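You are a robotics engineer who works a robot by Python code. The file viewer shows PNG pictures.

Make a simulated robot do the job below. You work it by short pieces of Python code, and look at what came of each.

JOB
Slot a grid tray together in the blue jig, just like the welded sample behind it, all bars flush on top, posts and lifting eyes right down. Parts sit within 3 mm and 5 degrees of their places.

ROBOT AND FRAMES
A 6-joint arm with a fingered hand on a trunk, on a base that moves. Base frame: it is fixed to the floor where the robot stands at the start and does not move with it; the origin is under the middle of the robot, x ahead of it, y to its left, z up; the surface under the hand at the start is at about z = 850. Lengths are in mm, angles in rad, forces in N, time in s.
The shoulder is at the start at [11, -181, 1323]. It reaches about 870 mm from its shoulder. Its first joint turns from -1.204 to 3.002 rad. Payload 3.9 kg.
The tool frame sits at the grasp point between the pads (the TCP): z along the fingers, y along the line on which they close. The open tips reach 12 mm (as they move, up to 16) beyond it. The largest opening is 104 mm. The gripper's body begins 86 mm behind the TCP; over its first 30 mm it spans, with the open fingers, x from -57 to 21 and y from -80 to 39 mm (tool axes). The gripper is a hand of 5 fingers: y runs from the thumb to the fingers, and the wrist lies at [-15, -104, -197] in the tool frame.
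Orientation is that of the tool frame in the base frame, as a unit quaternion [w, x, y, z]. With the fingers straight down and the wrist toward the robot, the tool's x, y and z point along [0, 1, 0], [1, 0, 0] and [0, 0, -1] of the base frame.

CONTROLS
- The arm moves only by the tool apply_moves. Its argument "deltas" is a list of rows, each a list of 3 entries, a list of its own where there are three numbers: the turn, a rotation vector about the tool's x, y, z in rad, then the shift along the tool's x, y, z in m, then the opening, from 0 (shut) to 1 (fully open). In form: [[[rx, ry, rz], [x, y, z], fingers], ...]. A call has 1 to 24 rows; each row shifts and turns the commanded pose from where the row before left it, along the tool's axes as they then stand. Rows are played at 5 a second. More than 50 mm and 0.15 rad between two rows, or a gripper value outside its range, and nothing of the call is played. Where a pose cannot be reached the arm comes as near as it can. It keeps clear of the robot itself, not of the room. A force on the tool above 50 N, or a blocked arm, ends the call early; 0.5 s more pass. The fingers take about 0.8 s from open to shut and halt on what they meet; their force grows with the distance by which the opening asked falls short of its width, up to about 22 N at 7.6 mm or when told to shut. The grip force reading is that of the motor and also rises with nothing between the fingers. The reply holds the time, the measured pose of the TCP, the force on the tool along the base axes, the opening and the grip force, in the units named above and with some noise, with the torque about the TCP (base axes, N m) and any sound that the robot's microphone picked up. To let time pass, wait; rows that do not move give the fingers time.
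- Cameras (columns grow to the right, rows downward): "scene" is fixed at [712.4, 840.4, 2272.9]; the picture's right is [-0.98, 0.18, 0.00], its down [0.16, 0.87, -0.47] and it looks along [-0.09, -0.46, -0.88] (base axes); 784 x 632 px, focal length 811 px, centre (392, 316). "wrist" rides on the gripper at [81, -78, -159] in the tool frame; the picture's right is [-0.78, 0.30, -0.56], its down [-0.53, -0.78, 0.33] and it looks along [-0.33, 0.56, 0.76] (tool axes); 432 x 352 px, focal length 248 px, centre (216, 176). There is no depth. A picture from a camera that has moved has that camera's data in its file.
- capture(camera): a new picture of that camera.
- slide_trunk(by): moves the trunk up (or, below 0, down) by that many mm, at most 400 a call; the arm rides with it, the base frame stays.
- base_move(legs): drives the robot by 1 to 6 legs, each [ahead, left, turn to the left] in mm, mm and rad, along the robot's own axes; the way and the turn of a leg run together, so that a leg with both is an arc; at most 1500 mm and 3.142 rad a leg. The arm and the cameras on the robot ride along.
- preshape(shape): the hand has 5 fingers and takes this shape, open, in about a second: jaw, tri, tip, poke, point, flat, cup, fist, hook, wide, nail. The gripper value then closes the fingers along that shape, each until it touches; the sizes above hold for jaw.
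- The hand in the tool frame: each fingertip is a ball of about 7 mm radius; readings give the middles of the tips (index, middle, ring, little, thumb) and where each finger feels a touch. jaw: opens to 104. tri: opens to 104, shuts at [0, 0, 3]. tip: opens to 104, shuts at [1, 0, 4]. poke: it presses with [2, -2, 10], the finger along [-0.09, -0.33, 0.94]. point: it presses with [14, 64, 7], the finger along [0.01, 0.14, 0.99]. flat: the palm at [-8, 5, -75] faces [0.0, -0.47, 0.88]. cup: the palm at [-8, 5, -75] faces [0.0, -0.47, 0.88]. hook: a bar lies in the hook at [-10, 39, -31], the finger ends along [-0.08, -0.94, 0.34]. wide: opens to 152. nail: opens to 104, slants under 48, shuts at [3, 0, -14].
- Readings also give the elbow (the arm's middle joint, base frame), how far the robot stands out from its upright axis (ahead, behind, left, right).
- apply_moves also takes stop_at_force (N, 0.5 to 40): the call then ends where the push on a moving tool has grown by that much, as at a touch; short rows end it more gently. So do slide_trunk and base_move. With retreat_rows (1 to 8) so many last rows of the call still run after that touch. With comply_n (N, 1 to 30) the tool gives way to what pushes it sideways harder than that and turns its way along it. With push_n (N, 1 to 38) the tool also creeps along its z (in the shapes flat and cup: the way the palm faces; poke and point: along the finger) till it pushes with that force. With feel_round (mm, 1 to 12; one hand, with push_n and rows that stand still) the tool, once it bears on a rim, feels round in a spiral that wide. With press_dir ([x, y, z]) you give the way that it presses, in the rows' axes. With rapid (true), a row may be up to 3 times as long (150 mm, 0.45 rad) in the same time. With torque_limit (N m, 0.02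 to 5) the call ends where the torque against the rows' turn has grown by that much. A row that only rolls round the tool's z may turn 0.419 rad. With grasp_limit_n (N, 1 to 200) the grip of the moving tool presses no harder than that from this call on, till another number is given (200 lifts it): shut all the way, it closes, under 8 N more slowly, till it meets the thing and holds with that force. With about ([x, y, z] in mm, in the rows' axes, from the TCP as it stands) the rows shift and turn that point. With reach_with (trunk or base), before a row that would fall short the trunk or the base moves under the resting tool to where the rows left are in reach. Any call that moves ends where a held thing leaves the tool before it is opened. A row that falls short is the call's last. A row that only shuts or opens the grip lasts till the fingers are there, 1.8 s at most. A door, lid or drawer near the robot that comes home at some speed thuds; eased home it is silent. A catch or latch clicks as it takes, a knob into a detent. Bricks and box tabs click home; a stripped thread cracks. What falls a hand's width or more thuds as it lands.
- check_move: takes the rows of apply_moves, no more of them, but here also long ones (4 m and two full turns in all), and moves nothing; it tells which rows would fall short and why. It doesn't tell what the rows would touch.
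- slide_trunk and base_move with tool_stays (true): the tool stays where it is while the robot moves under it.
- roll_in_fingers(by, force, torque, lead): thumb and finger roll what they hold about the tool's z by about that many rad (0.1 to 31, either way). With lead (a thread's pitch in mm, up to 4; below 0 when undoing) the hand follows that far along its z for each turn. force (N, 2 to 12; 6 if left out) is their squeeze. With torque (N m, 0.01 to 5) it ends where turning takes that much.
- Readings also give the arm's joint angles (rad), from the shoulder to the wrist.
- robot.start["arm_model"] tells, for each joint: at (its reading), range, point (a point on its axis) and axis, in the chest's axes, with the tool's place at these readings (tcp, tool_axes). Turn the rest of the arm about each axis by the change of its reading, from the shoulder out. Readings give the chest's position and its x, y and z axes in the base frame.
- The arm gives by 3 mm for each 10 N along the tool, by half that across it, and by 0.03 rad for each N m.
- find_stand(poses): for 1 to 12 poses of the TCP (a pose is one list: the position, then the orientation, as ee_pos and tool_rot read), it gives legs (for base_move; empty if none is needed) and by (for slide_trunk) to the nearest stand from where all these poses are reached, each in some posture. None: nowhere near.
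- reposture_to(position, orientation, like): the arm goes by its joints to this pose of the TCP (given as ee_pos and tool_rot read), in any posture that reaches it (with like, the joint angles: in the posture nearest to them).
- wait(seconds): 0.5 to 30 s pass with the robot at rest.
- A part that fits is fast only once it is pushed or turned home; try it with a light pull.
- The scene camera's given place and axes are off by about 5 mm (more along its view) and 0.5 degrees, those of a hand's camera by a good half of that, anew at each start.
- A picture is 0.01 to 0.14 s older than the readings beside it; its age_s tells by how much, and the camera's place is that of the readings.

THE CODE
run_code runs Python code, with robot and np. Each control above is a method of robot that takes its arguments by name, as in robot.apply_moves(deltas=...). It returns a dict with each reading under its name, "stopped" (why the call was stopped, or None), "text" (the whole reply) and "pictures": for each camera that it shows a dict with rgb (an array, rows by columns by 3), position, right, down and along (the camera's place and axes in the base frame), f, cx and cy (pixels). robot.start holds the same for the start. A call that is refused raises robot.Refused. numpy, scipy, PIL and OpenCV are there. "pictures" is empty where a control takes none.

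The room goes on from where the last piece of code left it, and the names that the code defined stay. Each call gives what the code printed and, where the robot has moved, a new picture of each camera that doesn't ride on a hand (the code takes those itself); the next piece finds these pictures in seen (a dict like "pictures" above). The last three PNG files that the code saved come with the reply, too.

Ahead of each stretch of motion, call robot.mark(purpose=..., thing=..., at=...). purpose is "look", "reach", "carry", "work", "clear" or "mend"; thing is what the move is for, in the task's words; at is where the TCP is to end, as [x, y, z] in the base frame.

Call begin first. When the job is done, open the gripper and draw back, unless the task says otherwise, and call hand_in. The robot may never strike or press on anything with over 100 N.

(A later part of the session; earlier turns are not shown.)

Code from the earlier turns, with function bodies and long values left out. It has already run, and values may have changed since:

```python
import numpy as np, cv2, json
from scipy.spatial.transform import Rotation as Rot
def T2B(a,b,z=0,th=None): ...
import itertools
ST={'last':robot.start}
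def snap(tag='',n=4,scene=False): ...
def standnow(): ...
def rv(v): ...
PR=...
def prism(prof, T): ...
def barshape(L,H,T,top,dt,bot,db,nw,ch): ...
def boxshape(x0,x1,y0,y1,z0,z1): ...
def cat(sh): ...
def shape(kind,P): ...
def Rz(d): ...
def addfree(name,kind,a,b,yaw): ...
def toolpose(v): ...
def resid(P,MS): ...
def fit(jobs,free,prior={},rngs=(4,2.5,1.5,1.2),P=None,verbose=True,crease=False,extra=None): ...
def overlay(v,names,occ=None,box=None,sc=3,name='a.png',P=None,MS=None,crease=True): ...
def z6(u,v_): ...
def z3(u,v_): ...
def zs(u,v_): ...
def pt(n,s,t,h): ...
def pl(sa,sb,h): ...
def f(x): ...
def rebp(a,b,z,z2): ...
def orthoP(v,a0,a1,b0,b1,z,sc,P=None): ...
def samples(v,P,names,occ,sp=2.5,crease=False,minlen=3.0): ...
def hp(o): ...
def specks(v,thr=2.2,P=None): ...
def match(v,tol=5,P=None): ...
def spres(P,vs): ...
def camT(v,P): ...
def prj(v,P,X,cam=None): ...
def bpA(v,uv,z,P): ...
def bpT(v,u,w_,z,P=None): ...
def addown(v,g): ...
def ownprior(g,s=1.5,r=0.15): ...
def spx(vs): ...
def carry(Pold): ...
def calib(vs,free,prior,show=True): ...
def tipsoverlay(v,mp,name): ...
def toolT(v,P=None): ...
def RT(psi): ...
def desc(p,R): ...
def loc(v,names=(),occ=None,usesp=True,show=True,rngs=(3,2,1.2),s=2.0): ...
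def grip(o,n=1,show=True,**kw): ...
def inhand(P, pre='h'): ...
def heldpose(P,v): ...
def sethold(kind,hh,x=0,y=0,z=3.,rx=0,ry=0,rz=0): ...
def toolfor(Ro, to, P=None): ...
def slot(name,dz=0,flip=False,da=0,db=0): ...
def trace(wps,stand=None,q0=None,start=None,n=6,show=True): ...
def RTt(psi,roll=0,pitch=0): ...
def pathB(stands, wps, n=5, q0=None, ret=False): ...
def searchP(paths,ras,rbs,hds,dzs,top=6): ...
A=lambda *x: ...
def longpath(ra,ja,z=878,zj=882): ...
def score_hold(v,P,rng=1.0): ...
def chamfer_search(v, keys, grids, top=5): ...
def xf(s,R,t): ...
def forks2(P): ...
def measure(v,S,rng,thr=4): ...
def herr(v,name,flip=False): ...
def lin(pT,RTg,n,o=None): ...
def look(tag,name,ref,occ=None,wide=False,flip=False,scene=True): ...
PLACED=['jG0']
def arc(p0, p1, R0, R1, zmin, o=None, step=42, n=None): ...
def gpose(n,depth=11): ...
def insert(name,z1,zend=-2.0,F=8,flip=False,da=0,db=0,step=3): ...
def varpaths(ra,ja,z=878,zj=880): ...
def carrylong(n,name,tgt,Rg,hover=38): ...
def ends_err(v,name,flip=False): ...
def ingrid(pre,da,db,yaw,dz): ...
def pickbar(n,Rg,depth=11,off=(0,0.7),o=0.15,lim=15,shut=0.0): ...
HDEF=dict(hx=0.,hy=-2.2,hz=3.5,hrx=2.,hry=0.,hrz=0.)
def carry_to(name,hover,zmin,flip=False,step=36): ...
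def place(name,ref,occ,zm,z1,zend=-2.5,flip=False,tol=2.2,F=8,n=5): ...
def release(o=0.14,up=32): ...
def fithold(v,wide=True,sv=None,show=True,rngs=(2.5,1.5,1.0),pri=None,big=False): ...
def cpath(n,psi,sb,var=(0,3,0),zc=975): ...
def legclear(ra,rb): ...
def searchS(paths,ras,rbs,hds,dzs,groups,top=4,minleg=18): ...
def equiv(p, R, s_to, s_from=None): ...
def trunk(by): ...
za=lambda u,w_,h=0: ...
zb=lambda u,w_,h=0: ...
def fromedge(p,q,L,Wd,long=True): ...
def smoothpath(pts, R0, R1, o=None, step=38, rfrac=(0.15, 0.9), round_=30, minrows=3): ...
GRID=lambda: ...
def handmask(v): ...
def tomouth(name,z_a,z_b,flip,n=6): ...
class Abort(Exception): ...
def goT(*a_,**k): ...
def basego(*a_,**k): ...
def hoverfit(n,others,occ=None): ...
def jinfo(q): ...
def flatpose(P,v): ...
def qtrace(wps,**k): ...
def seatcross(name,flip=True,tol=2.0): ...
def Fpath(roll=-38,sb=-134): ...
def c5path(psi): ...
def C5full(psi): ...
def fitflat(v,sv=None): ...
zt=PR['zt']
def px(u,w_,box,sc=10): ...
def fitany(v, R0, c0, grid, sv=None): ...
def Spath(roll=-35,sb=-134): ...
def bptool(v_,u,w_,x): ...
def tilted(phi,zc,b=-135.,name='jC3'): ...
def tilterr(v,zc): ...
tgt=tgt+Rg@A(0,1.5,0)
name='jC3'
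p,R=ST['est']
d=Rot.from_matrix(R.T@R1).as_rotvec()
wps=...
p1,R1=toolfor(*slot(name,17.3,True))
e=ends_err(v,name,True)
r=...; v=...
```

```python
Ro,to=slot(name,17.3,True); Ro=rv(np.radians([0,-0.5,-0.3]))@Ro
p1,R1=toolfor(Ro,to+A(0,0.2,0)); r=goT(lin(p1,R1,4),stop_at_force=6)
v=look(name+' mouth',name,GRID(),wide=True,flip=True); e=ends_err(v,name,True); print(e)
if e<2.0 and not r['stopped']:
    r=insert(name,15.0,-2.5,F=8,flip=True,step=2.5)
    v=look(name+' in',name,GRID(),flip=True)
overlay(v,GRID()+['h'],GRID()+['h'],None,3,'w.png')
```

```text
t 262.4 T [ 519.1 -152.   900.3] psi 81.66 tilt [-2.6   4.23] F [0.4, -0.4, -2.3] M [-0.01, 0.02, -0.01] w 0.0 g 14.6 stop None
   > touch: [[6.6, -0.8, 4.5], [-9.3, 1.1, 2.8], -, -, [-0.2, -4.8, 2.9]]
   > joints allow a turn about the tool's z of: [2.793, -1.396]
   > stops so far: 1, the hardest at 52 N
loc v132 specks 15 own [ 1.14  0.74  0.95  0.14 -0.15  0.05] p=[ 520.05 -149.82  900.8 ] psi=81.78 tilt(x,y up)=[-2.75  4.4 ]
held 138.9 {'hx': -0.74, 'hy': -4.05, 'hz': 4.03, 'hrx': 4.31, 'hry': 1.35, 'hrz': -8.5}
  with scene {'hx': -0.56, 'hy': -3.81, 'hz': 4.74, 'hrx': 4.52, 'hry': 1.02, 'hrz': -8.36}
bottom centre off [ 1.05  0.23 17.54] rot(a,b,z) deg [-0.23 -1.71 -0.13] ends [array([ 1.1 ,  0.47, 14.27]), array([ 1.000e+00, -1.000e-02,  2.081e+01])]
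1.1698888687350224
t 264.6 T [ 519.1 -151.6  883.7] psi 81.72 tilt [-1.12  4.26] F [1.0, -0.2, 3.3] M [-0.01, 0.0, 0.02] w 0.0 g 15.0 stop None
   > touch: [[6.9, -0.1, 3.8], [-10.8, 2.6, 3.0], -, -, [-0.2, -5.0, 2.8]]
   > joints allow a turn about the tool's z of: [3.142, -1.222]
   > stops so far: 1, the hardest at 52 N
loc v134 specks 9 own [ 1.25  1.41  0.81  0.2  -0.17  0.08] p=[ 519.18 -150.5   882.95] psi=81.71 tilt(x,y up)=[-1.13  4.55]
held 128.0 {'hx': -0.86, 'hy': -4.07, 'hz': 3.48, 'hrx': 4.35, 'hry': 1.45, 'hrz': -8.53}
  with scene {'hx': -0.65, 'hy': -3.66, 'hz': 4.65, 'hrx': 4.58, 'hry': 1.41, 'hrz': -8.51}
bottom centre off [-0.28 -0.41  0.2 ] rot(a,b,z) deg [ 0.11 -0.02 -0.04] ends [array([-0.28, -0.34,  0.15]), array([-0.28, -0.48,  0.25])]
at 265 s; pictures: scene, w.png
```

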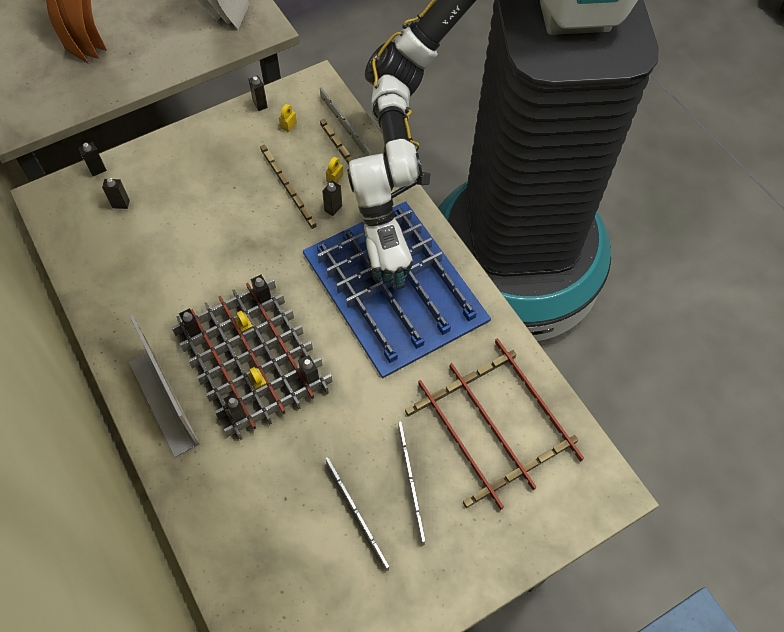

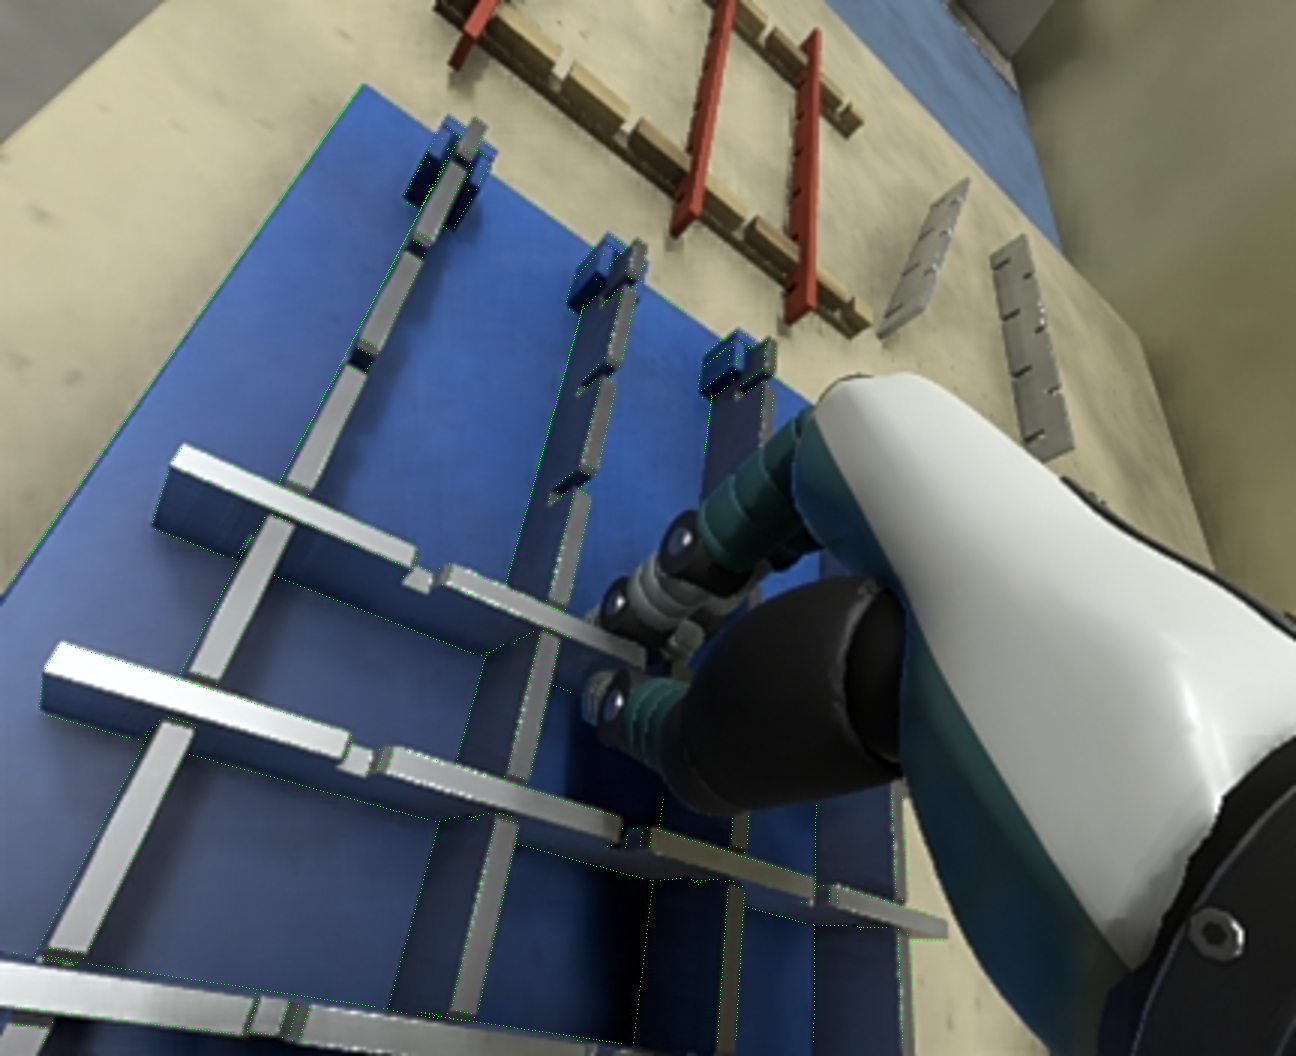

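```python
p,R=release(0.15); PLACED.append('jC3'); print(ST['last']['force'])
def C5f(psi):
    a,b=PR['C5a'],PR['C5b']; mid=90+(psi-90)*0.55
    return [(A(a,b,915),RT(psi)),(A(a,b,869),RT(psi)),(A(a,b,920),RT(psi)),(A(a+15,b+90,974),RT(90+(psi-90)*0.9)),(A(500,-220,970),RTt(90+(psi-90)*0.15,3)),(A(520,-114,917),RTt(86,4)),(A(520,-114,880),RTt(82,4,3))]
res={}
for psi in (181.6,1.6):
    st=list(itertools.product([-200,-150,-100,-50,0,50],[-520,-460,-400,-340,-280,-220,-160],[0.15,0.3,0.45,0.6,0.75,0.9,1.05],[-62,0]))
    M=pathB(st,C5f(psi)); o=np.argsort(-M.min(1))[:8]; print(psi)
    for i in o: print(st[i],M[i].round(2))
```

```text
t 265.9 T [ 519.7 -152.8  882.9] psi 81.59 tilt [-0.98  4.16] F [-0.3, 1.0, 0.1] M [0.01, -0.01, 0.01] w 16.7 g 0.1 stop None
   > mean force: [0.01, -0.04, 0.95]
   > joints allow a turn about the tool's z of: [3.142, -1.222]
   > stops so far: 1, the hardest at 52 N
[[9.8, 14.8, 4.3], [-8.5, 14.9, 3.6], [-24.9, -7.3, -58.1], [-36.0, -7.1, -62.1], [0.3, -15.8, 2.8]]
[-0.3, 1.0, 0.1]
181.6
(0, -520, 0.9, 0) [0.41 0.24 0.38 0.07 0.08 0.25 0.18]
(50, -520, 0.9, 0) [0.21 0.33 0.15 0.15 0.09 0.08 0.04]
(-100, -460, 0.9, 0) [0.3  0.18 0.32 0.03 0.05 0.44 0.41]
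(0, -160, 0.45, 0) [0.21 0.07 0.18 0.08 0.01 0.19 0.13]
(-50, -400, 0.75, 0) [ 0.27  0.14  0.29 -0.01  0.01  0.24  0.15]
(-150, -400, 0.9, 0) [ 0.21  0.12  0.22 -0.01  0.01  0.32  0.32]
(-100, -340, 0.75, 0) [ 0.19  0.1   0.21 -0.02 -0.01  0.41  0.32]
(-50, -520, 0.9, 0) [ 0.21  0.12  0.22 -0.04  0.01  0.42  0.37]
1.6
(-100, -160, 0.15, -62) [0.53 0.56 0.48 0.49 0.2  0.29 0.27]
(-100, -160, 0.15, 0) [0.78 0.66 0.77 0.6  0.31 0.19 0.24]
(-100, -220, 0.15, -62) [0.46 0.32 0.48 0.22 0.18 0.19 0.18]
(-50, -160, 0.15, 0) [0.36 0.73 0.26 0.42 0.15 0.23 0.14]
(-100, -340, 0.45, 0) [0.38 0.54 0.29 0.33 0.15 0.13 0.15]
(-50, -520, 0.9, 0) [0.14 0.29 0.1  0.13 0.23 0.42 0.37]
(-100, -220, 0.3, 0) [0.19 0.72 0.04 0.44 0.28 0.34 0.33]
(-50, -280, 0.3, 0) [0.18 0.51 0.05 0.25 0.04 0.19 0.18]
at 266 s; pictures: scene
```

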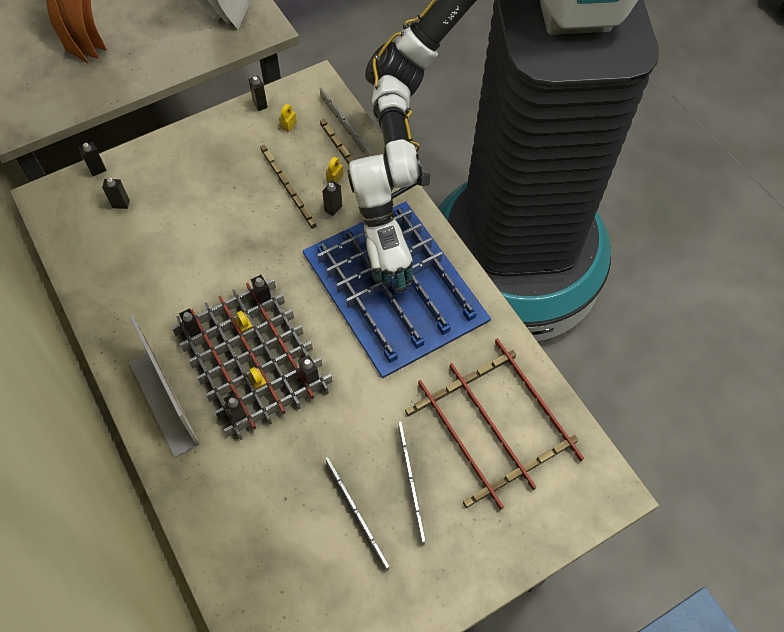

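```python
st=list(itertools.product([-140,-110,-80],[-240,-200,-160,-120,-80],[0,0.1,0.2,0.3],[-62,-30,0]))
M=pathB(st,C5f(1.6)); 
for dz in (-62,-30,0):
    o=[i for i in np.argsort(-M.min(1)) if st[i][3]==dz][:3]
    for i in o: print(st[i],M[i].round(2))
def CLf(n,sb):
    a,b=PR[n+'a'],PR[n+'b']; psi=PR[n+'y']-90
    return [(A(a,b,915),RT(psi)),(A(a,b,869),RT(psi)),(A(a-10,b,925),RT(psi)),(A(0.5*(a+520),0.5*(b+sb),935),RT(0.5*(psi+88))),(A(520,sb,917),RTt(86,4)),(A(520,sb,880),RTt(82,4,3))]
st=list(itertools.product([-50,0,50,90],[0,80,160,240,320,400],[0,0.15,0.3,0.45,0.6,0.75,0.9],[-100,-62,-30,0]))
for n,sb in (('C7',-74),('C6',-34)): res[n]=pathB(st,CLf(n,sb)).min(1)
ok=np.array([legclear(*s[:2])>=18 for s in st]); m=np.where(ok,np.minimum(res['C7'],res['C6']),-9)
for i in np.argsort(-m)[:10]: print(st[i],res['C7'][i].round(2),res['C6'][i].round(2))
```

```text
(-110, -200, 0.2, -62) [0.48 0.53 0.42 0.41 0.24 0.28 0.26]
(-110, -120, 0.1, -62) [0.61 0.48 0.63 0.47 0.21 0.3  0.3 ]
(-110, -80, 0.1, -62) [0.7  0.56 0.72 0.6  0.2  0.35 0.37]
(-110, -160, 0.2, -30) [0.57 0.71 0.51 0.55 0.28 0.35 0.33]
(-110, -120, 0.2, -30) [0.37 0.83 0.29 0.51 0.27 0.41 0.4 ]
(-80, -160, 0.1, -30) [0.68 0.54 0.67 0.49 0.23 0.23 0.22]
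(-110, -80, 0.2, 0) [0.64 0.9  0.6  0.54 0.33 0.35 0.4 ]
(-110, -120, 0.2, 0) [0.73 0.84 0.68 0.66 0.33 0.3  0.34]
(-80, -120, 0.1, 0) [0.83 0.71 0.82 0.62 0.27 0.3  0.29]
(50, 320, 0.3, -62) 0.08 0.11
(50, 400, 0.3, -62) -0.05 0.19
(90, 240, 0.15, -100) -0.05 0.09
(90, 240, 0.15, -62) -0.07 0.04
(50, 400, 0.3, -30) 0.2 -0.07
(90, 240, 0.3, 0) -0.14 0.11
(90, 160, 0.3, -62) -0.15 0.08
(50, 240, 0.3, -100) -0.18 0.05
(90, 160, 0.3, -30) -0.2 -0.23
(90, 240, 0.3, -30) -0.51 0.07
at 266 s; pictures: none, as the robot has not moved
```

```python
n='C5'; s0=standnow(); SN=(-110,-200,0.2)
t5,y5=gpose(n,14); R5=RT(y5-90)
pe,Re=equiv(A(t5[0],t5[1],972),R5,SN+(s0[3],)); print(desc(pe,Re))
wps=[(p+A(0,0,7),R,0.15,7)]+smoothpath([p+A(0,0,7),A(p[0],p[1],945),pe],R,Re,o=0.15,rfrac=(0.22,0.97),step=25)
w,Q=qtrace(wps)
w2,q=trace([(t5+A(0,0,40),R5),(t5,R5)],stand=SN+(s0[3],),q0=Q[-1],start=(A(t5[0],t5[1],972),R5),n=2)
```

```text
p=[ 514.35 -239.97  972.  ] psi=54.40 tilt(x,y up)=[0. 0.]
margin -0.44 q1max 1.43 maxstep 0.28 rows 9 end q [-0.15  1.3   0.    2.02  0.89 -1.02  0.69]
[ 407. -571.  941.] [-0.23  1.26  0.    1.97  0.79 -0.95  0.7 ] err 0.0 mg 0.54 col 256 elbow [   3. -684. 1153.]
[ 407. -571.  910.] [-0.16  1.07  0.    1.92  0.72 -1.02  0.57] err 0.0 mg 0.59 col 224 elbow [  -3. -661. 1099.]
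[ 407. -571.  890.] [-0.14  0.99  0.    1.88  0.68 -1.02  0.51] err 0.0 mg 0.63 col 209 elbow [  -6. -647. 1076.]
[ 407. -571.  870.] [-0.13  0.92  0.    1.84  0.64 -1.02  0.46] err 0.0 mg 0.67 col 196 elbow [  -8. -634. 1057.]
at 266 s; pictures: none, as the robot has not moved
```

```python
for pe,Re in ((A(535,-160,970),RT(70)),(A(550,-175,970),RT(62)),(A(520,-153,970),RT(78))):
    wps=[(p+A(0,0,7),R,0.15,7)]+smoothpath([p+A(0,0,7),A(p[0],p[1],935),pe],R,Re,o=0.15,rfrac=(0.22,0.97),step=25)
    w,Q=qtrace(wps)
    pa,Ra=equiv(pe,Re,s0,s_from=SN+(s0[3],)); print('  after drive',desc(pa,Ra))
    wp2=smoothpath([pa,A(t5[0],t5[1],955),t5+A(0,0,45)],Ra,R5,o=0.15,rfrac=(0,0.75),step=25)
    q=Q[-1]; stt=(pa,Ra); W=9; Q2=[]
    for w_ in wp2:
        w2,q=trace([w_],stand=SN+(s0[3],),q0=q,start=stt,n=1,show=False); stt=w_[:2]; W=min(W,w2); Q2.append(q)
    print('  ',W,np.array(Q2)[:,1].max(),np.abs(np.diff(Q2,axis=0)).max())
```

```text
margin 0.63 q1max 0.8 maxstep 0.1 rows 6 end q [ 0.39  0.8   0.    1.69  0.84 -1.38 -0.  ]
  after drive p=[ 483.2  -538.72  970.  ] psi=17.16 tilt(x,y up)=[0. 0.]
   0.5455058391376575 1.2368295867857875 0.20529693568281948
margin 0.66 q1max 0.84 maxstep 0.14 rows 7 end q [ 0.35  0.84  0.    1.71  0.78 -1.35  0.14]
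  after drive p=[ 480.31 -559.73  970.  ] psi=9.16 tilt(x,y up)=[0. 0.]
   0.5451984124907625 1.2470018096766915 0.1989760469359358
margin 0.61 q1max 0.79 maxstep 0.08 rows 6 end q [ 0.41  0.79  0.    1.7   0.92 -1.4  -0.13]
  after drive p=[ 479.72 -522.53  970.  ] psi=25.16 tilt(x,y up)=[0. 0.]
   0.5443908304902318 1.238289377096226 0.23597267167454952
at 266 s; pictures: none, as the robot has not moved
```

```python
pe,Re=A(550,-175,970),RT(62)
wps=[(p+A(0,0,7),R,0.15,7)]+smoothpath([p+A(0,0,7),A(p[0],p[1],935),pe],R,Re,o=0.15,rfrac=(0.25,0.97),step=20)
robot.mark(purpose='clear',thing='cross bar',at=T2B(*pe).tolist())
r=goT(wps)
robot.mark(purpose='reach',thing='cross bar',at=T2B(*t5).tolist())
r=basego(*SN)
v=snap('after drive'); loc(v,[],None,s=8); p,R=ST['est']
wp2=smoothpath([p,A(t5[0],t5[1],952),t5+A(0,0,45)],R,R5,o=0.16,rfrac=(0,0.75),step=18)
w,Q=qtrace(wp2)
r=goT(wp2)
v=snap('C5 hover'); loc(v,[],None,s=4)
overlay(v,['C5'],['C5'],None,3,'w.png')
```

```text
t 268.0 T [ 549.6 -176.7  970.1] psi 61.7 tilt [-0.12 -0.11] F [0.0, -0.1, -0.8] M [0.03, -0.05, 0.03] w 15.7 g 0.1 stop None
   > joints allow a turn about the tool's z of: [1.92, -1.571]
   > stops so far: 1, the hardest at 52 N
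t 270.8 T [ 478.4 -560.1  970.8] psi 9.22 tilt [-0.06 -0.1 ] F [0.6, 0.4, -1.8] M [0.01, 0.03, 0.01] w 15.7 g 0.2 stop None
   > stops so far: 1, the hardest at 52 N
stand [-115.83 -201.87    0.21  -63.2 ] p=[ 478.11 -555.58  970.  ] psi=9.75 tilt(x,y up)=[0. 0.]
loc v136 specks 88 own [-0.49  0.09 -0.11 -0.17 -0.01 -0.14] p=[ 477.89 -559.99  968.97] psi=9.21 tilt(x,y up)=[-0.14  0.03]
margin 0.54 q1max 1.37 maxstep 0.24 rows 8 end q [-0.21  1.17  0.    1.95  0.73 -0.96  0.66]
t 272.9 T [ 406.8 -568.7  915.3] psi 1.9 tilt [ 0.25 -0.03] F [0.2, 0.4, -0.4] M [0.03, -0.01, -0.01] w 16.5 g 0.1 stop None
   > joints allow a turn about the tool's z of: [1.571, -1.745]
   > stops so far: 1, the hardest at 52 N
loc v137 specks 51 own [-0.02  0.08 -1.35 -0.15 -0.04 -0.04] p=[ 406.97 -568.86  915.67] psi=1.90 tilt(x,y up)=[0.19 0.11]
at 273 s; pictures: scene, w.png
```

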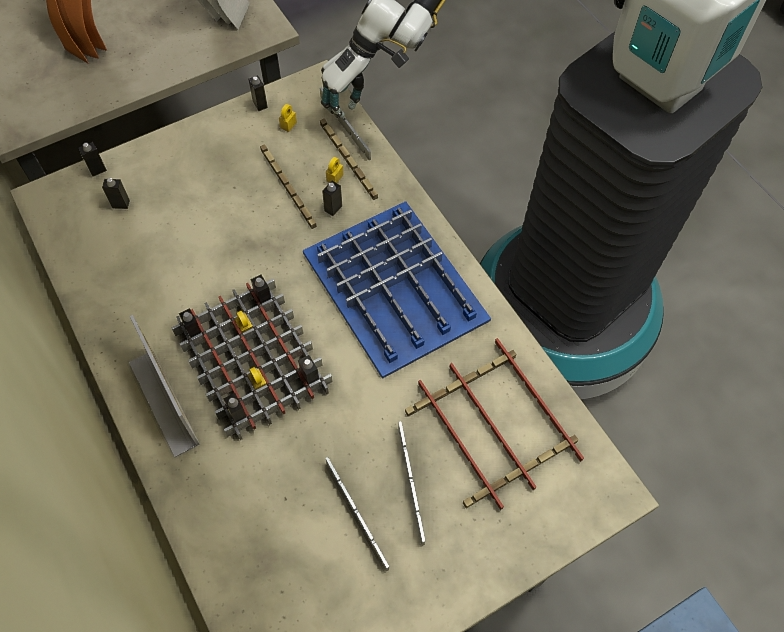

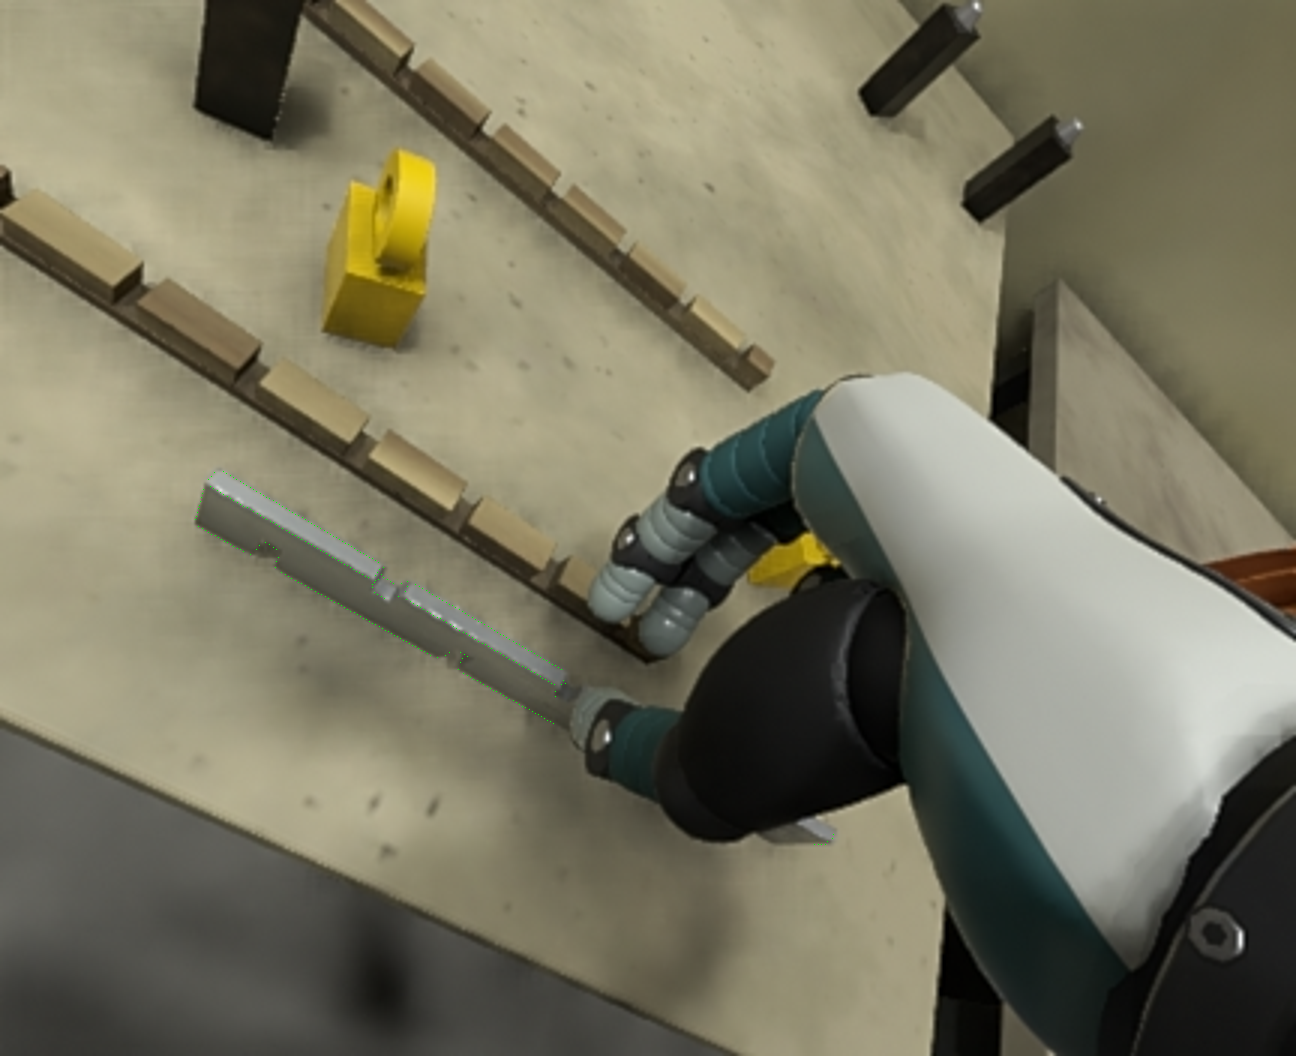

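```python
print(bpT(v,0,240/3,zt).round(1),bpT(v,645/3,660/3,zt).round(1))
fit([(v,[n],[n])],[n+'a',n+'b',n+'y'],{n+'a':2,n+'b':2,n+'y':2},rngs=(2.5,1.5,1),crease=True)
Rg=RT(PR[n+'y']-90)
tgt=pickbar(n,Rg,depth=14,off=(0,1.5),o=0.16)
if tgt is not None:
    robot.mark(purpose='carry',thing='cross bar',at=T2B(*toolfor(*slot('jC2',0,flip=True))[0]).tolist())
    r=goT([(tgt+A(0,0,12),Rg,None,6),(tgt+A(0,0,50),Rg,None,14)])
    v=snap('C5 lifted'); loc(v,[],None); fithold(v,wide=True)
    overlay(v,['h'],['h'],None,3,'w.png')
    p,R=ST['est']; pS,RS=toolfor(*slot('jC2',36,flip=True)); print(desc(pS,RS))
    wps=smoothpath([p,A(415,-540,960),A(430,-470,976),A(pS[0]-10,pS[1]-70,968),pS],R,RS,rfrac=(0.15,0.9))
    w,Q=qtrace(wps)
```

```text
[ 441.3 -379.1  851.3] [ 442.2 -603.9  851.3]
n 164 mad 0.111 C5a=407.15±0.13 C5b=-570.62±0.22 C5y=91.59±0.11
t 275.1 T [ 408.9 -571.8  869.7] psi 1.33 tilt [-0.29 -0.22] F [-0.4, -0.6, 0.2] M [0.02, -0.01, 0.0] w 16.5 g 0.0 stop None
   > joints allow a turn about the tool's z of: [1.92, -1.745]
   > stops so far: 1, the hardest at 52 N
t 276.6 T [ 408.7 -571.3  869.4] psi 1.33 tilt [-0.29 -0.22] F [0.2, 0.4, -0.2] M [0.01, -0.01, 0.03] w 0.5 g 15.2 stop None
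   > mean force: [0.2, 0.11, 0.44]
   > touch: [[9.9, 0.4, 3.7], [-9.1, 2.2, 4.0], -, -, [-0.3, -4.0, 3.7]]
   > joints allow a turn about the tool's z of: [1.92, -1.745]
   > stops so far: 1, the hardest at 52 N
[[9.1, 5.4, 3.8], [-9.5, 5.6, 3.9], [-25.2, -7.1, -60.4], [-35.3, -7.2, -66.9], [-0.3, -9.2, 1.7]]
t 278.2 T [ 407.3 -571.9  920. ] psi 1.33 tilt [-0.29 -0.22] F [0.4, 0.1, -2.7] M [-0.01, 0.01, 0.0] w 0.4 g 14.5 stop None
   > touch: [[9.9, 1.0, 4.4], [-8.4, 1.4, 4.4], -, -, [-0.5, -4.3, 2.6]]
   > joints allow a turn about the tool's z of: [1.571, -1.745]
   > stops so far: 1, the hardest at 52 N
loc v138 specks 53 own [-1.17  0.14 -1.34 -0.16 -0.12  0.08] p=[ 407.33 -572.48  919.72] psi=1.43 tilt(x,y up)=[-0.25 -0.17]
held 159.5 {'hx': 0.3, 'hy': -2.87, 'hz': 2.61, 'hrx': 2.45, 'hry': 0.91, 'hrz': -2.27}
p=[ 520.03 -111.19  917.72] psi=88.00 tilt(x,y up)=[-0.86  2.47]
margin 0.26 q1max 1.19 maxstep 0.16 rows 24 end q [ 1.05 -0.13  0.    0.75  0.57 -1.51 -1.19]
at 278 s; pictures: scene, w.png
```

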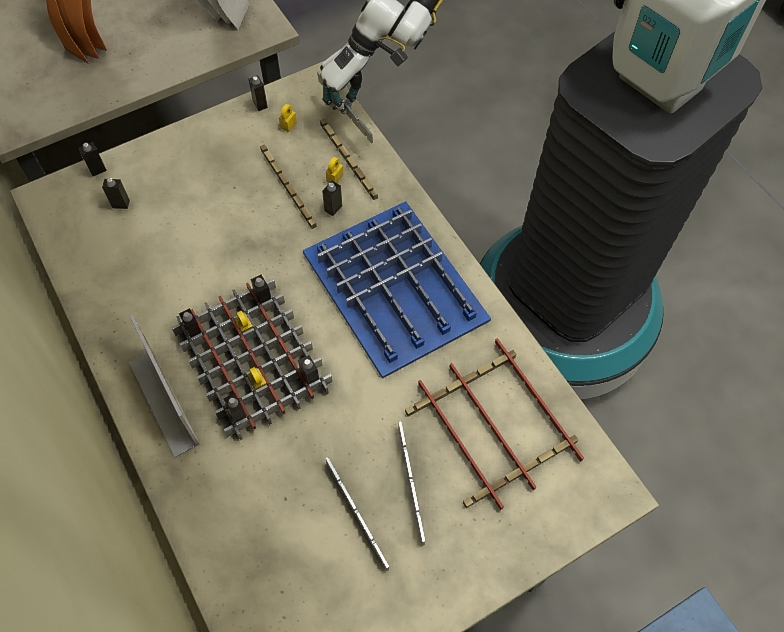

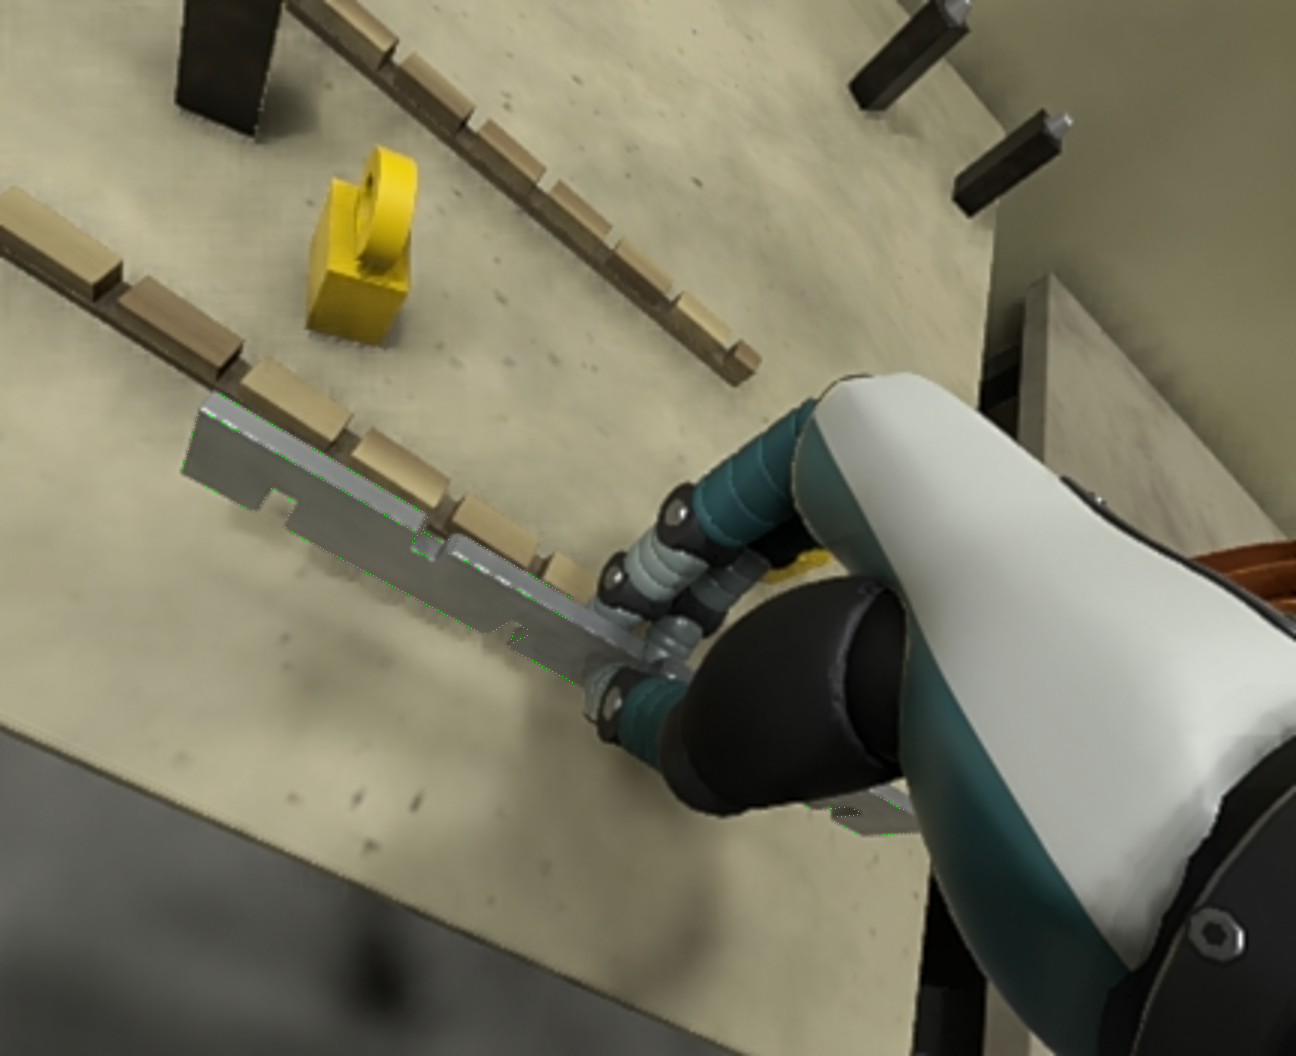

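```python
r=goT(wps)
v=look('C5 over','jC2',GRID(),wide=True,flip=True)
def seatcross(name,flip=True,tol=2.4,zm=20.5):
    r=tomouth(name,31.5,zm,flip,n=5)
    if r['stopped']: raise Abort('touch at mouth')
    v=look(name+' mouth',name,GRID(),wide=True,flip=flip); e=ends_err(v,name,flip); print('ends err',round(e,2))
    if e>tol:
        overlay(v,GRID()+['h'],GRID()+['h'],None,3,'w.png'); return None
    r=insert(name,16.5,-2.5,F=8,flip=flip,step=2.5)
    v=look(name+' in',name,GRID(),flip=flip)
    overlay(v,GRID()+['h'],GRID()+['h'],None,3,'w.png'); return r
if ends_err(v,'jC2',True)<12: r=seatcross('jC2')
else: overlay(v,GRID()+['h'],GRID()+['h'],None,3,'w.png')
```

```text
t 283.5 T [ 523.1 -111.1  918.5] psi 88.04 tilt [-0.95  2.4 ] F [0.4, 0.1, -1.0] M [0.01, 0.04, -0.02] w 0.0 g 15.1 stop None
   > touch: [[9.2, 0.4, 4.1], [-7.9, 1.9, 2.7], -, -, [0.2, -4.4, 3.0]]
   > joints allow a turn about the tool's z of: [0.873, 0.0]
   > stops so far: 1, the hardest at 52 N
loc v139 specks 19 own [ 0.04  1.13  0.22  0.17 -0.06 -0.05] p=[ 523.39 -107.85  918.59] psi=87.97 tilt(x,y up)=[-0.92  2.64]
held 155.9 {'hx': 0.4, 'hy': -3.12, 'hz': 2.9, 'hrx': 2.58, 'hry': 0.85, 'hrz': -4.07}
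  with scene {'hx': 0.51, 'hy': -2.88, 'hz': 3.53, 'hrx': 2.74, 'hry': 0.71, 'hrz': -3.99}
bottom centre off [ 3.31  3.14 36.56] rot(a,b,z) deg [ 0.03 -0.16  1.77] ends [array([ 3.37, -0.24, 36.25]), array([ 3.24,  6.51, 36.87])]
t 285.6 T [ 520.6 -112.9  902.3] psi 86.07 tilt [-0.59  2.58] F [-0.3, 0.3, -1.3] M [-0.01, 0.02, 0.01] w 0.0 g 14.9 stop None
   > touch: [[9.5, 0.3, 3.5], [-8.0, 0.9, 3.5], -, -, [-0.4, -4.2, 3.5]]
   > joints allow a turn about the tool's z of: [0.873, -0.175]
   > stops so far: 1, the hardest at 52 N
loc v141 specks 13 own [ 1.35  0.99  0.52  0.2  -0.13 -0.02] p=[ 520.83 -110.9   902.  ] psi=86.09 tilt(x,y up)=[-0.89  2.75]
held 162.3 {'hx': 0.6, 'hy': -3.43, 'hz': 2.97, 'hrx': 3.28, 'hry': 1.9, 'hrz': 0.4}
  with scene {'hx': 0.75, 'hy': -3.06, 'hz': 3.81, 'hrx': 3.52, 'hry': 1.8, 'hrz': 0.47}
bottom centre off [ 0.09 -0.32 19.88] rot(a,b,z) deg [-0.5   1.04 -4.55] ends [array([ 0.42,  8.39, 21.83]), array([-0.24, -9.04, 17.94])]
ends err 7.45
at 286 s; pictures: scene, w.png
```

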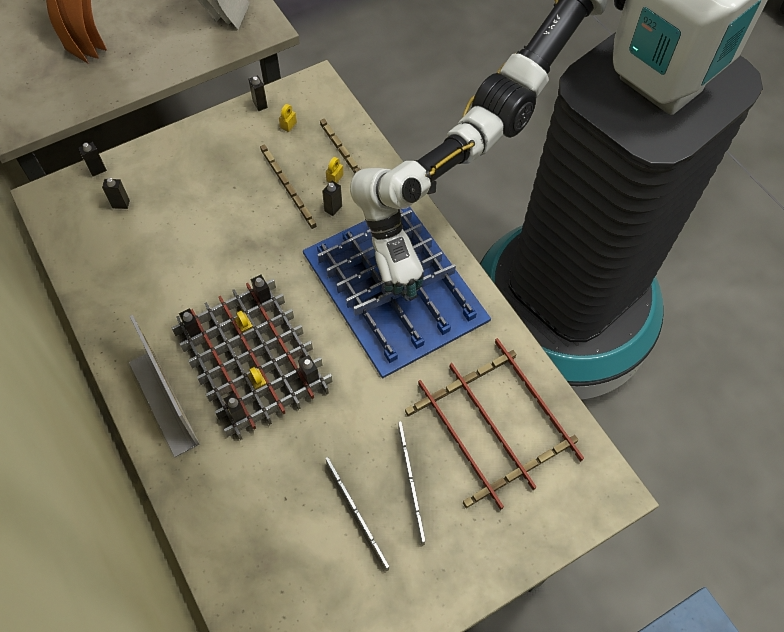

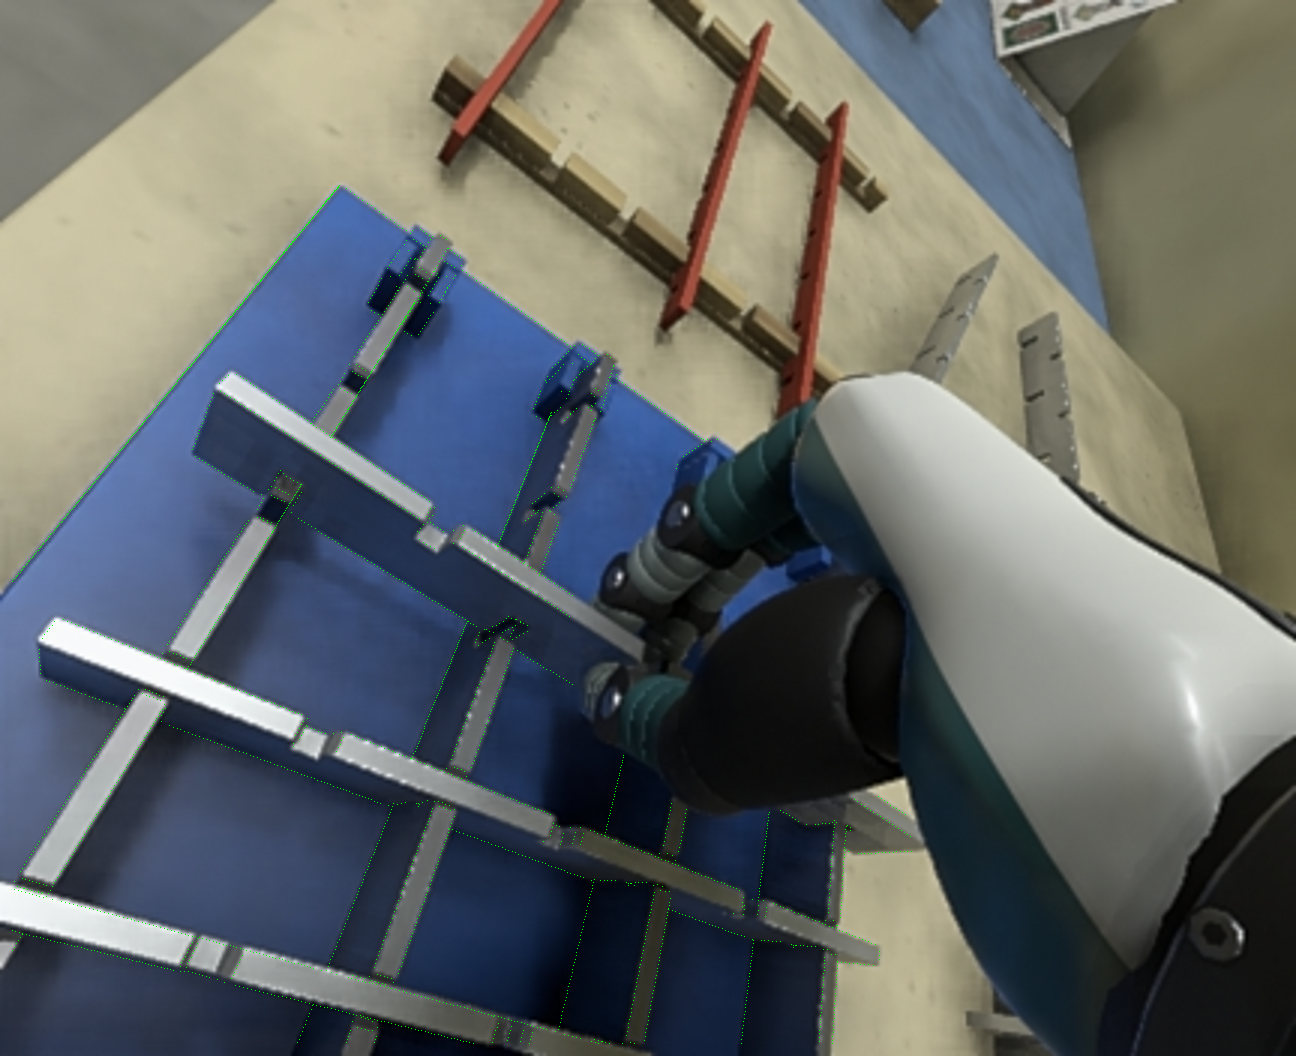

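```python
def realign(name,z=18.0,flip=True,tol=2.2,n=4,z1=15.5):
    p1,R1=toolfor(*slot(name,z,flip)); r=goT(lin(p1,R1,n),stop_at_force=6)
    v=look(name+' mouth',name,GRID(),wide=True,flip=flip); e=ends_err(v,name,flip); print('ends err',round(e,2)); ok=False
    if e<tol and not r['stopped']:
        r=insert(name,z1,-2.5,F=8,flip=flip,step=2.5)
        v=look(name+' in',name,GRID(),flip=flip); ok=True
    overlay(v,GRID()+['h'],GRID()+['h'],None,3,'w.png'); return ok
ok=realign('jC2',18.5,n=5)
```

```text
t 287.2 T [ 520.  -113.   900.1] psi 90.84 tilt [-1.45  2.88] F [-1.5, -0.5, -2.6] M [-0.01, -0.01, 0.0] w 0.0 g 14.6 stop None
   > touch: [[9.3, 1.4, 4.1], [-9.3, 1.1, 3.3], -, -, [0.3, -4.2, 2.9]]
   > joints allow a turn about the tool's z of: [0.873, 0.0]
   > stops so far: 1, the hardest at 52 N
loc v143 specks 16 own [ 0.9   2.17 -1.14  0.31 -0.09  0.05] p=[ 520.16 -110.39  900.  ] psi=90.90 tilt(x,y up)=[-1.64  3.24]
held 166.7 {'hx': 0.13, 'hy': -3.52, 'hz': 2.93, 'hrx': 3.7, 'hry': 1.16, 'hrz': 1.6}
  with scene {'hx': 0.25, 'hy': -3.24, 'hz': 3.54, 'hrx': 3.95, 'hry': 0.93, 'hrz': 1.74}
bottom centre off [ 0.62  0.09 17.89] rot(a,b,z) deg [-0.43 -0.44 -1.01] ends [array([ 0.63,  2.02, 17.04]), array([ 0.61, -1.84, 18.75])]
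ends err 1.78
t 289.4 T [ 519.8 -114.1  882. ] psi 91.67 tilt [-1.02  3.54] F [-2.1, -1.5, -0.3] M [0.01, 0.04, -0.02] w 0.2 g 14.6 stop None
   > touch: [[9.1, 0.7, 4.0], [-8.6, 0.9, 3.2], -, -, [-0.9, -4.2, 3.0]]
   > joints allow a turn about the tool's z of: [0.873, 0.0]
   > stops so far: 1, the hardest at 52 N
loc v145 specks 12 own [ 1.06  2.72  0.12  0.18  0.04 -0.02] p=[ 520.13 -110.59  882.32] psi=91.66 tilt(x,y up)=[-1.16  3.73]
held 148.8 {'hx': 0.08, 'hy': -3.55, 'hz': 2.65, 'hrx': 4.77, 'hry': 1.32, 'hrz': 1.16}
  with scene {'hx': 0.27, 'hy': -3.15, 'hz': 3.53, 'hrx': 5.06, 'hry': 1.12, 'hrz': 1.28}
bottom centre off [ 0.48 -0.29  0.46] rot(a,b,z) deg [-1.02  0.18  0.22] ends [array([ 0.48, -0.71,  0.81]), array([0.48, 0.13, 0.11])]
at 289 s; pictures: scene, w.png
```

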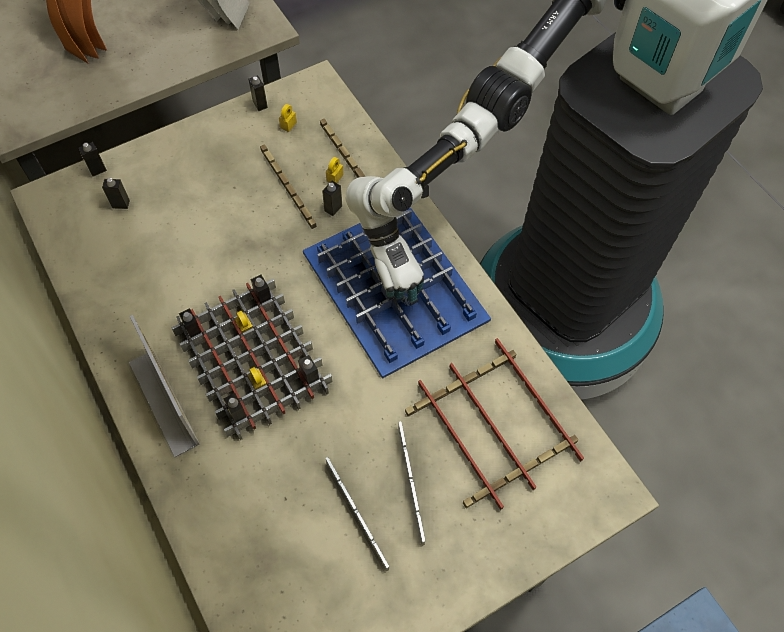

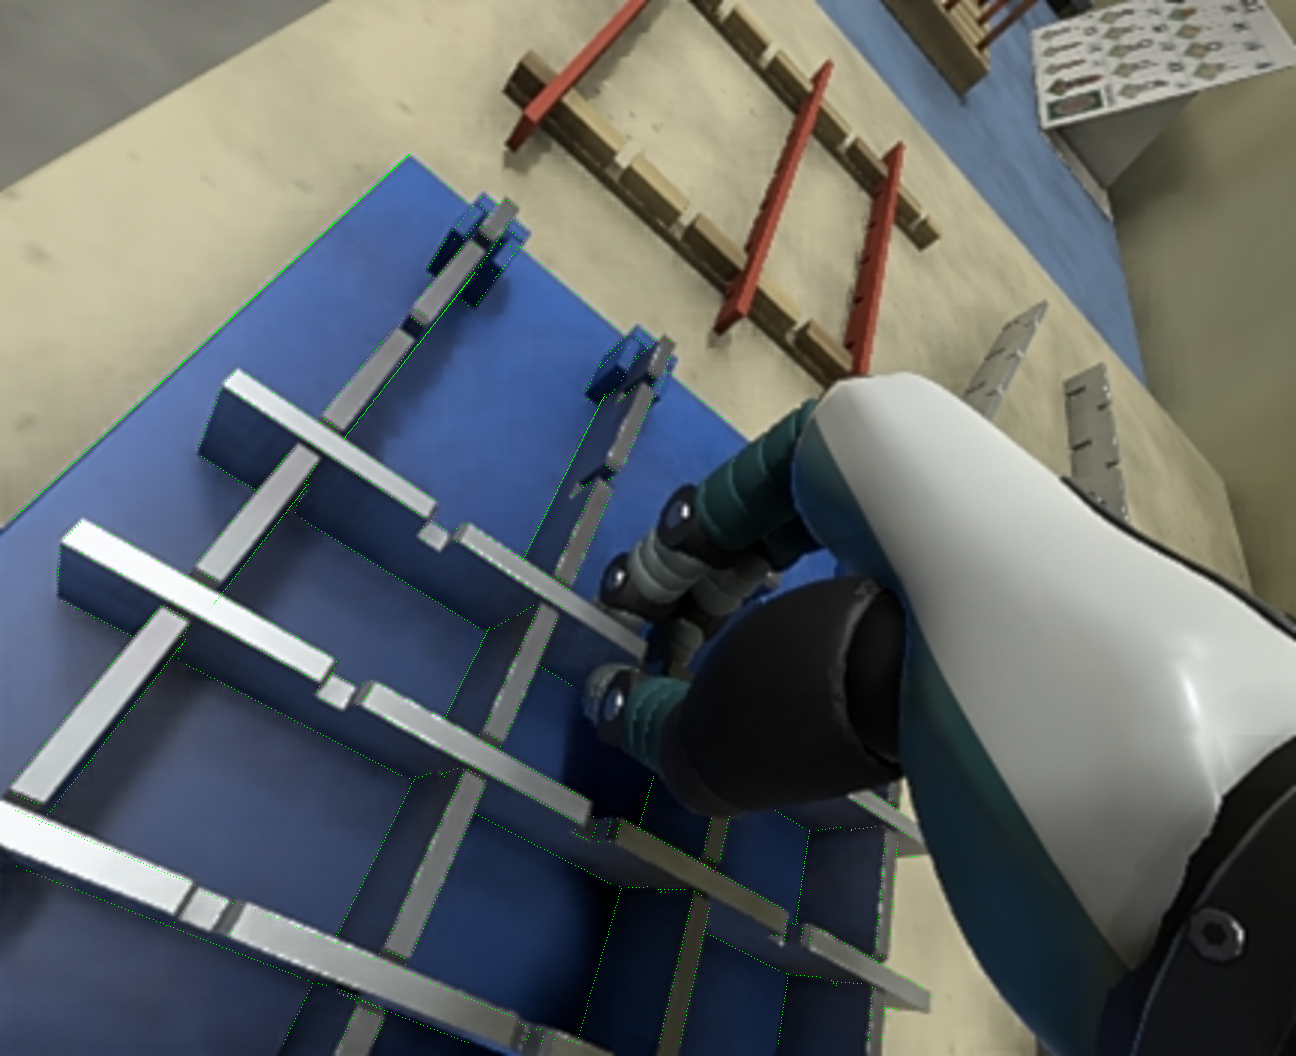

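```python
p,R=release(0.15); PLACED.append('jC2'); print(ST['last']['force'])
st=list(itertools.product([10,40,70,90],[240,280,320,360,400,440,480],[0.1,0.2,0.3,0.4,0.5],[-90,-63,-30,0]))
ok=np.array([legclear(*s[:2])>=18 for s in st]); st=[s for s,k in zip(st,ok) if k]
M7=pathB(st,CLf('C7',-74)); M6=pathB(st,CLf('C6',-34)); m=np.minimum(M7.min(1),M6.min(1))
for i in np.argsort(-m)[:10]: print(st[i],round(legclear(*st[i][:2])),M7[i].round(2),M6[i].round(2))
print('dz -63')
for i in [i for i in np.argsort(-m) if st[i][3]==-63][:5]: print(st[i],round(legclear(*st[i][:2])),M7[i].round(2),M6[i].round(2))
```

```text
t 291.1 T [ 520.2 -113.8  883.5] psi 91.67 tilt [-1.02  3.54] F [-0.7, 0.1, -0.4] M [0.0, 0.02, 0.0] w 15.5 g 0.0 stop None
   > mean force: [-0.02, -0.12, 0.12]
   > joints allow a turn about the tool's z of: [0.873, 0.0]
   > stops so far: 1, the hardest at 52 N
[[8.7, 15.5, 3.5], [-7.3, 14.8, 3.7], [-25.2, -6.8, -55.8], [-36.0, -9.1, -62.7], [0.1, -15.6, 2.4]]
[-0.7, 0.1, -0.4]
(70, 400, 0.3, 0) 31 [0.18 0.16 0.18 0.43 0.3  0.42] [0.37 0.13 0.51 0.6  0.47 0.54]
(70, 440, 0.2, -63) 31 [0.22 0.17 0.2  0.21 0.12 0.29] [0.37 0.2  0.5  0.48 0.28 0.46]
(70, 400, 0.2, -63) 31 [0.14 0.09 0.12 0.16 0.28 0.46] [0.38 0.22 0.5  0.43 0.41 0.58]
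(70, 440, 0.2, -90) 31 [0.12 0.06 0.1  0.11 0.11 0.3 ] [0.43 0.31 0.54 0.38 0.28 0.47]
(70, 400, 0.2, -90) 31 [0.12 0.06 0.11 0.06 0.28 0.47] [0.44 0.33 0.53 0.33 0.42 0.48]
(40, 320, 0.3, -90) 66 [0.19 0.13 0.17 0.06 0.05 0.2 ] [0.26 0.09 0.39 0.33 0.2  0.17]
(70, 360, 0.3, 0) 32 [0.07 0.05 0.06 0.33 0.38 0.54] [0.36 0.11 0.46 0.51 0.47 0.57]
(70, 320, 0.2, -63) 37 [0.09 0.05 0.08 0.04 0.51 0.61] [0.32 0.14 0.4  0.35 0.57 0.65]
(70, 360, 0.2, -63) 32 [0.09 0.04 0.07 0.13 0.41 0.58] [0.36 0.2  0.47 0.39 0.51 0.61]
(70, 360, 0.2, -90) 32 [0.12 0.06 0.11 0.03 0.41 0.48] [0.43 0.31 0.47 0.3  0.49 0.46]
dz -63
(70, 440, 0.2, -63) 31 [0.22 0.17 0.2  0.21 0.12 0.29] [0.37 0.2  0.5  0.48 0.28 0.46]
(70, 400, 0.2, -63) 31 [0.14 0.09 0.12 0.16 0.28 0.46] [0.38 0.22 0.5  0.43 0.41 0.58]
(70, 320, 0.2, -63) 37 [0.09 0.05 0.08 0.04 0.51 0.61] [0.32 0.14 0.4  0.35 0.57 0.65]
(70, 360, 0.2, -63) 32 [0.09 0.04 0.07 0.13 0.41 0.58] [0.36 0.2  0.47 0.39 0.51 0.61]
(70, 280, 0.2, -63) 46 [ 0.13  0.08  0.11 -0.    0.51  0.65] [0.24 0.02 0.33 0.29 0.46 0.73]
at 291 s; pictures: scene
```

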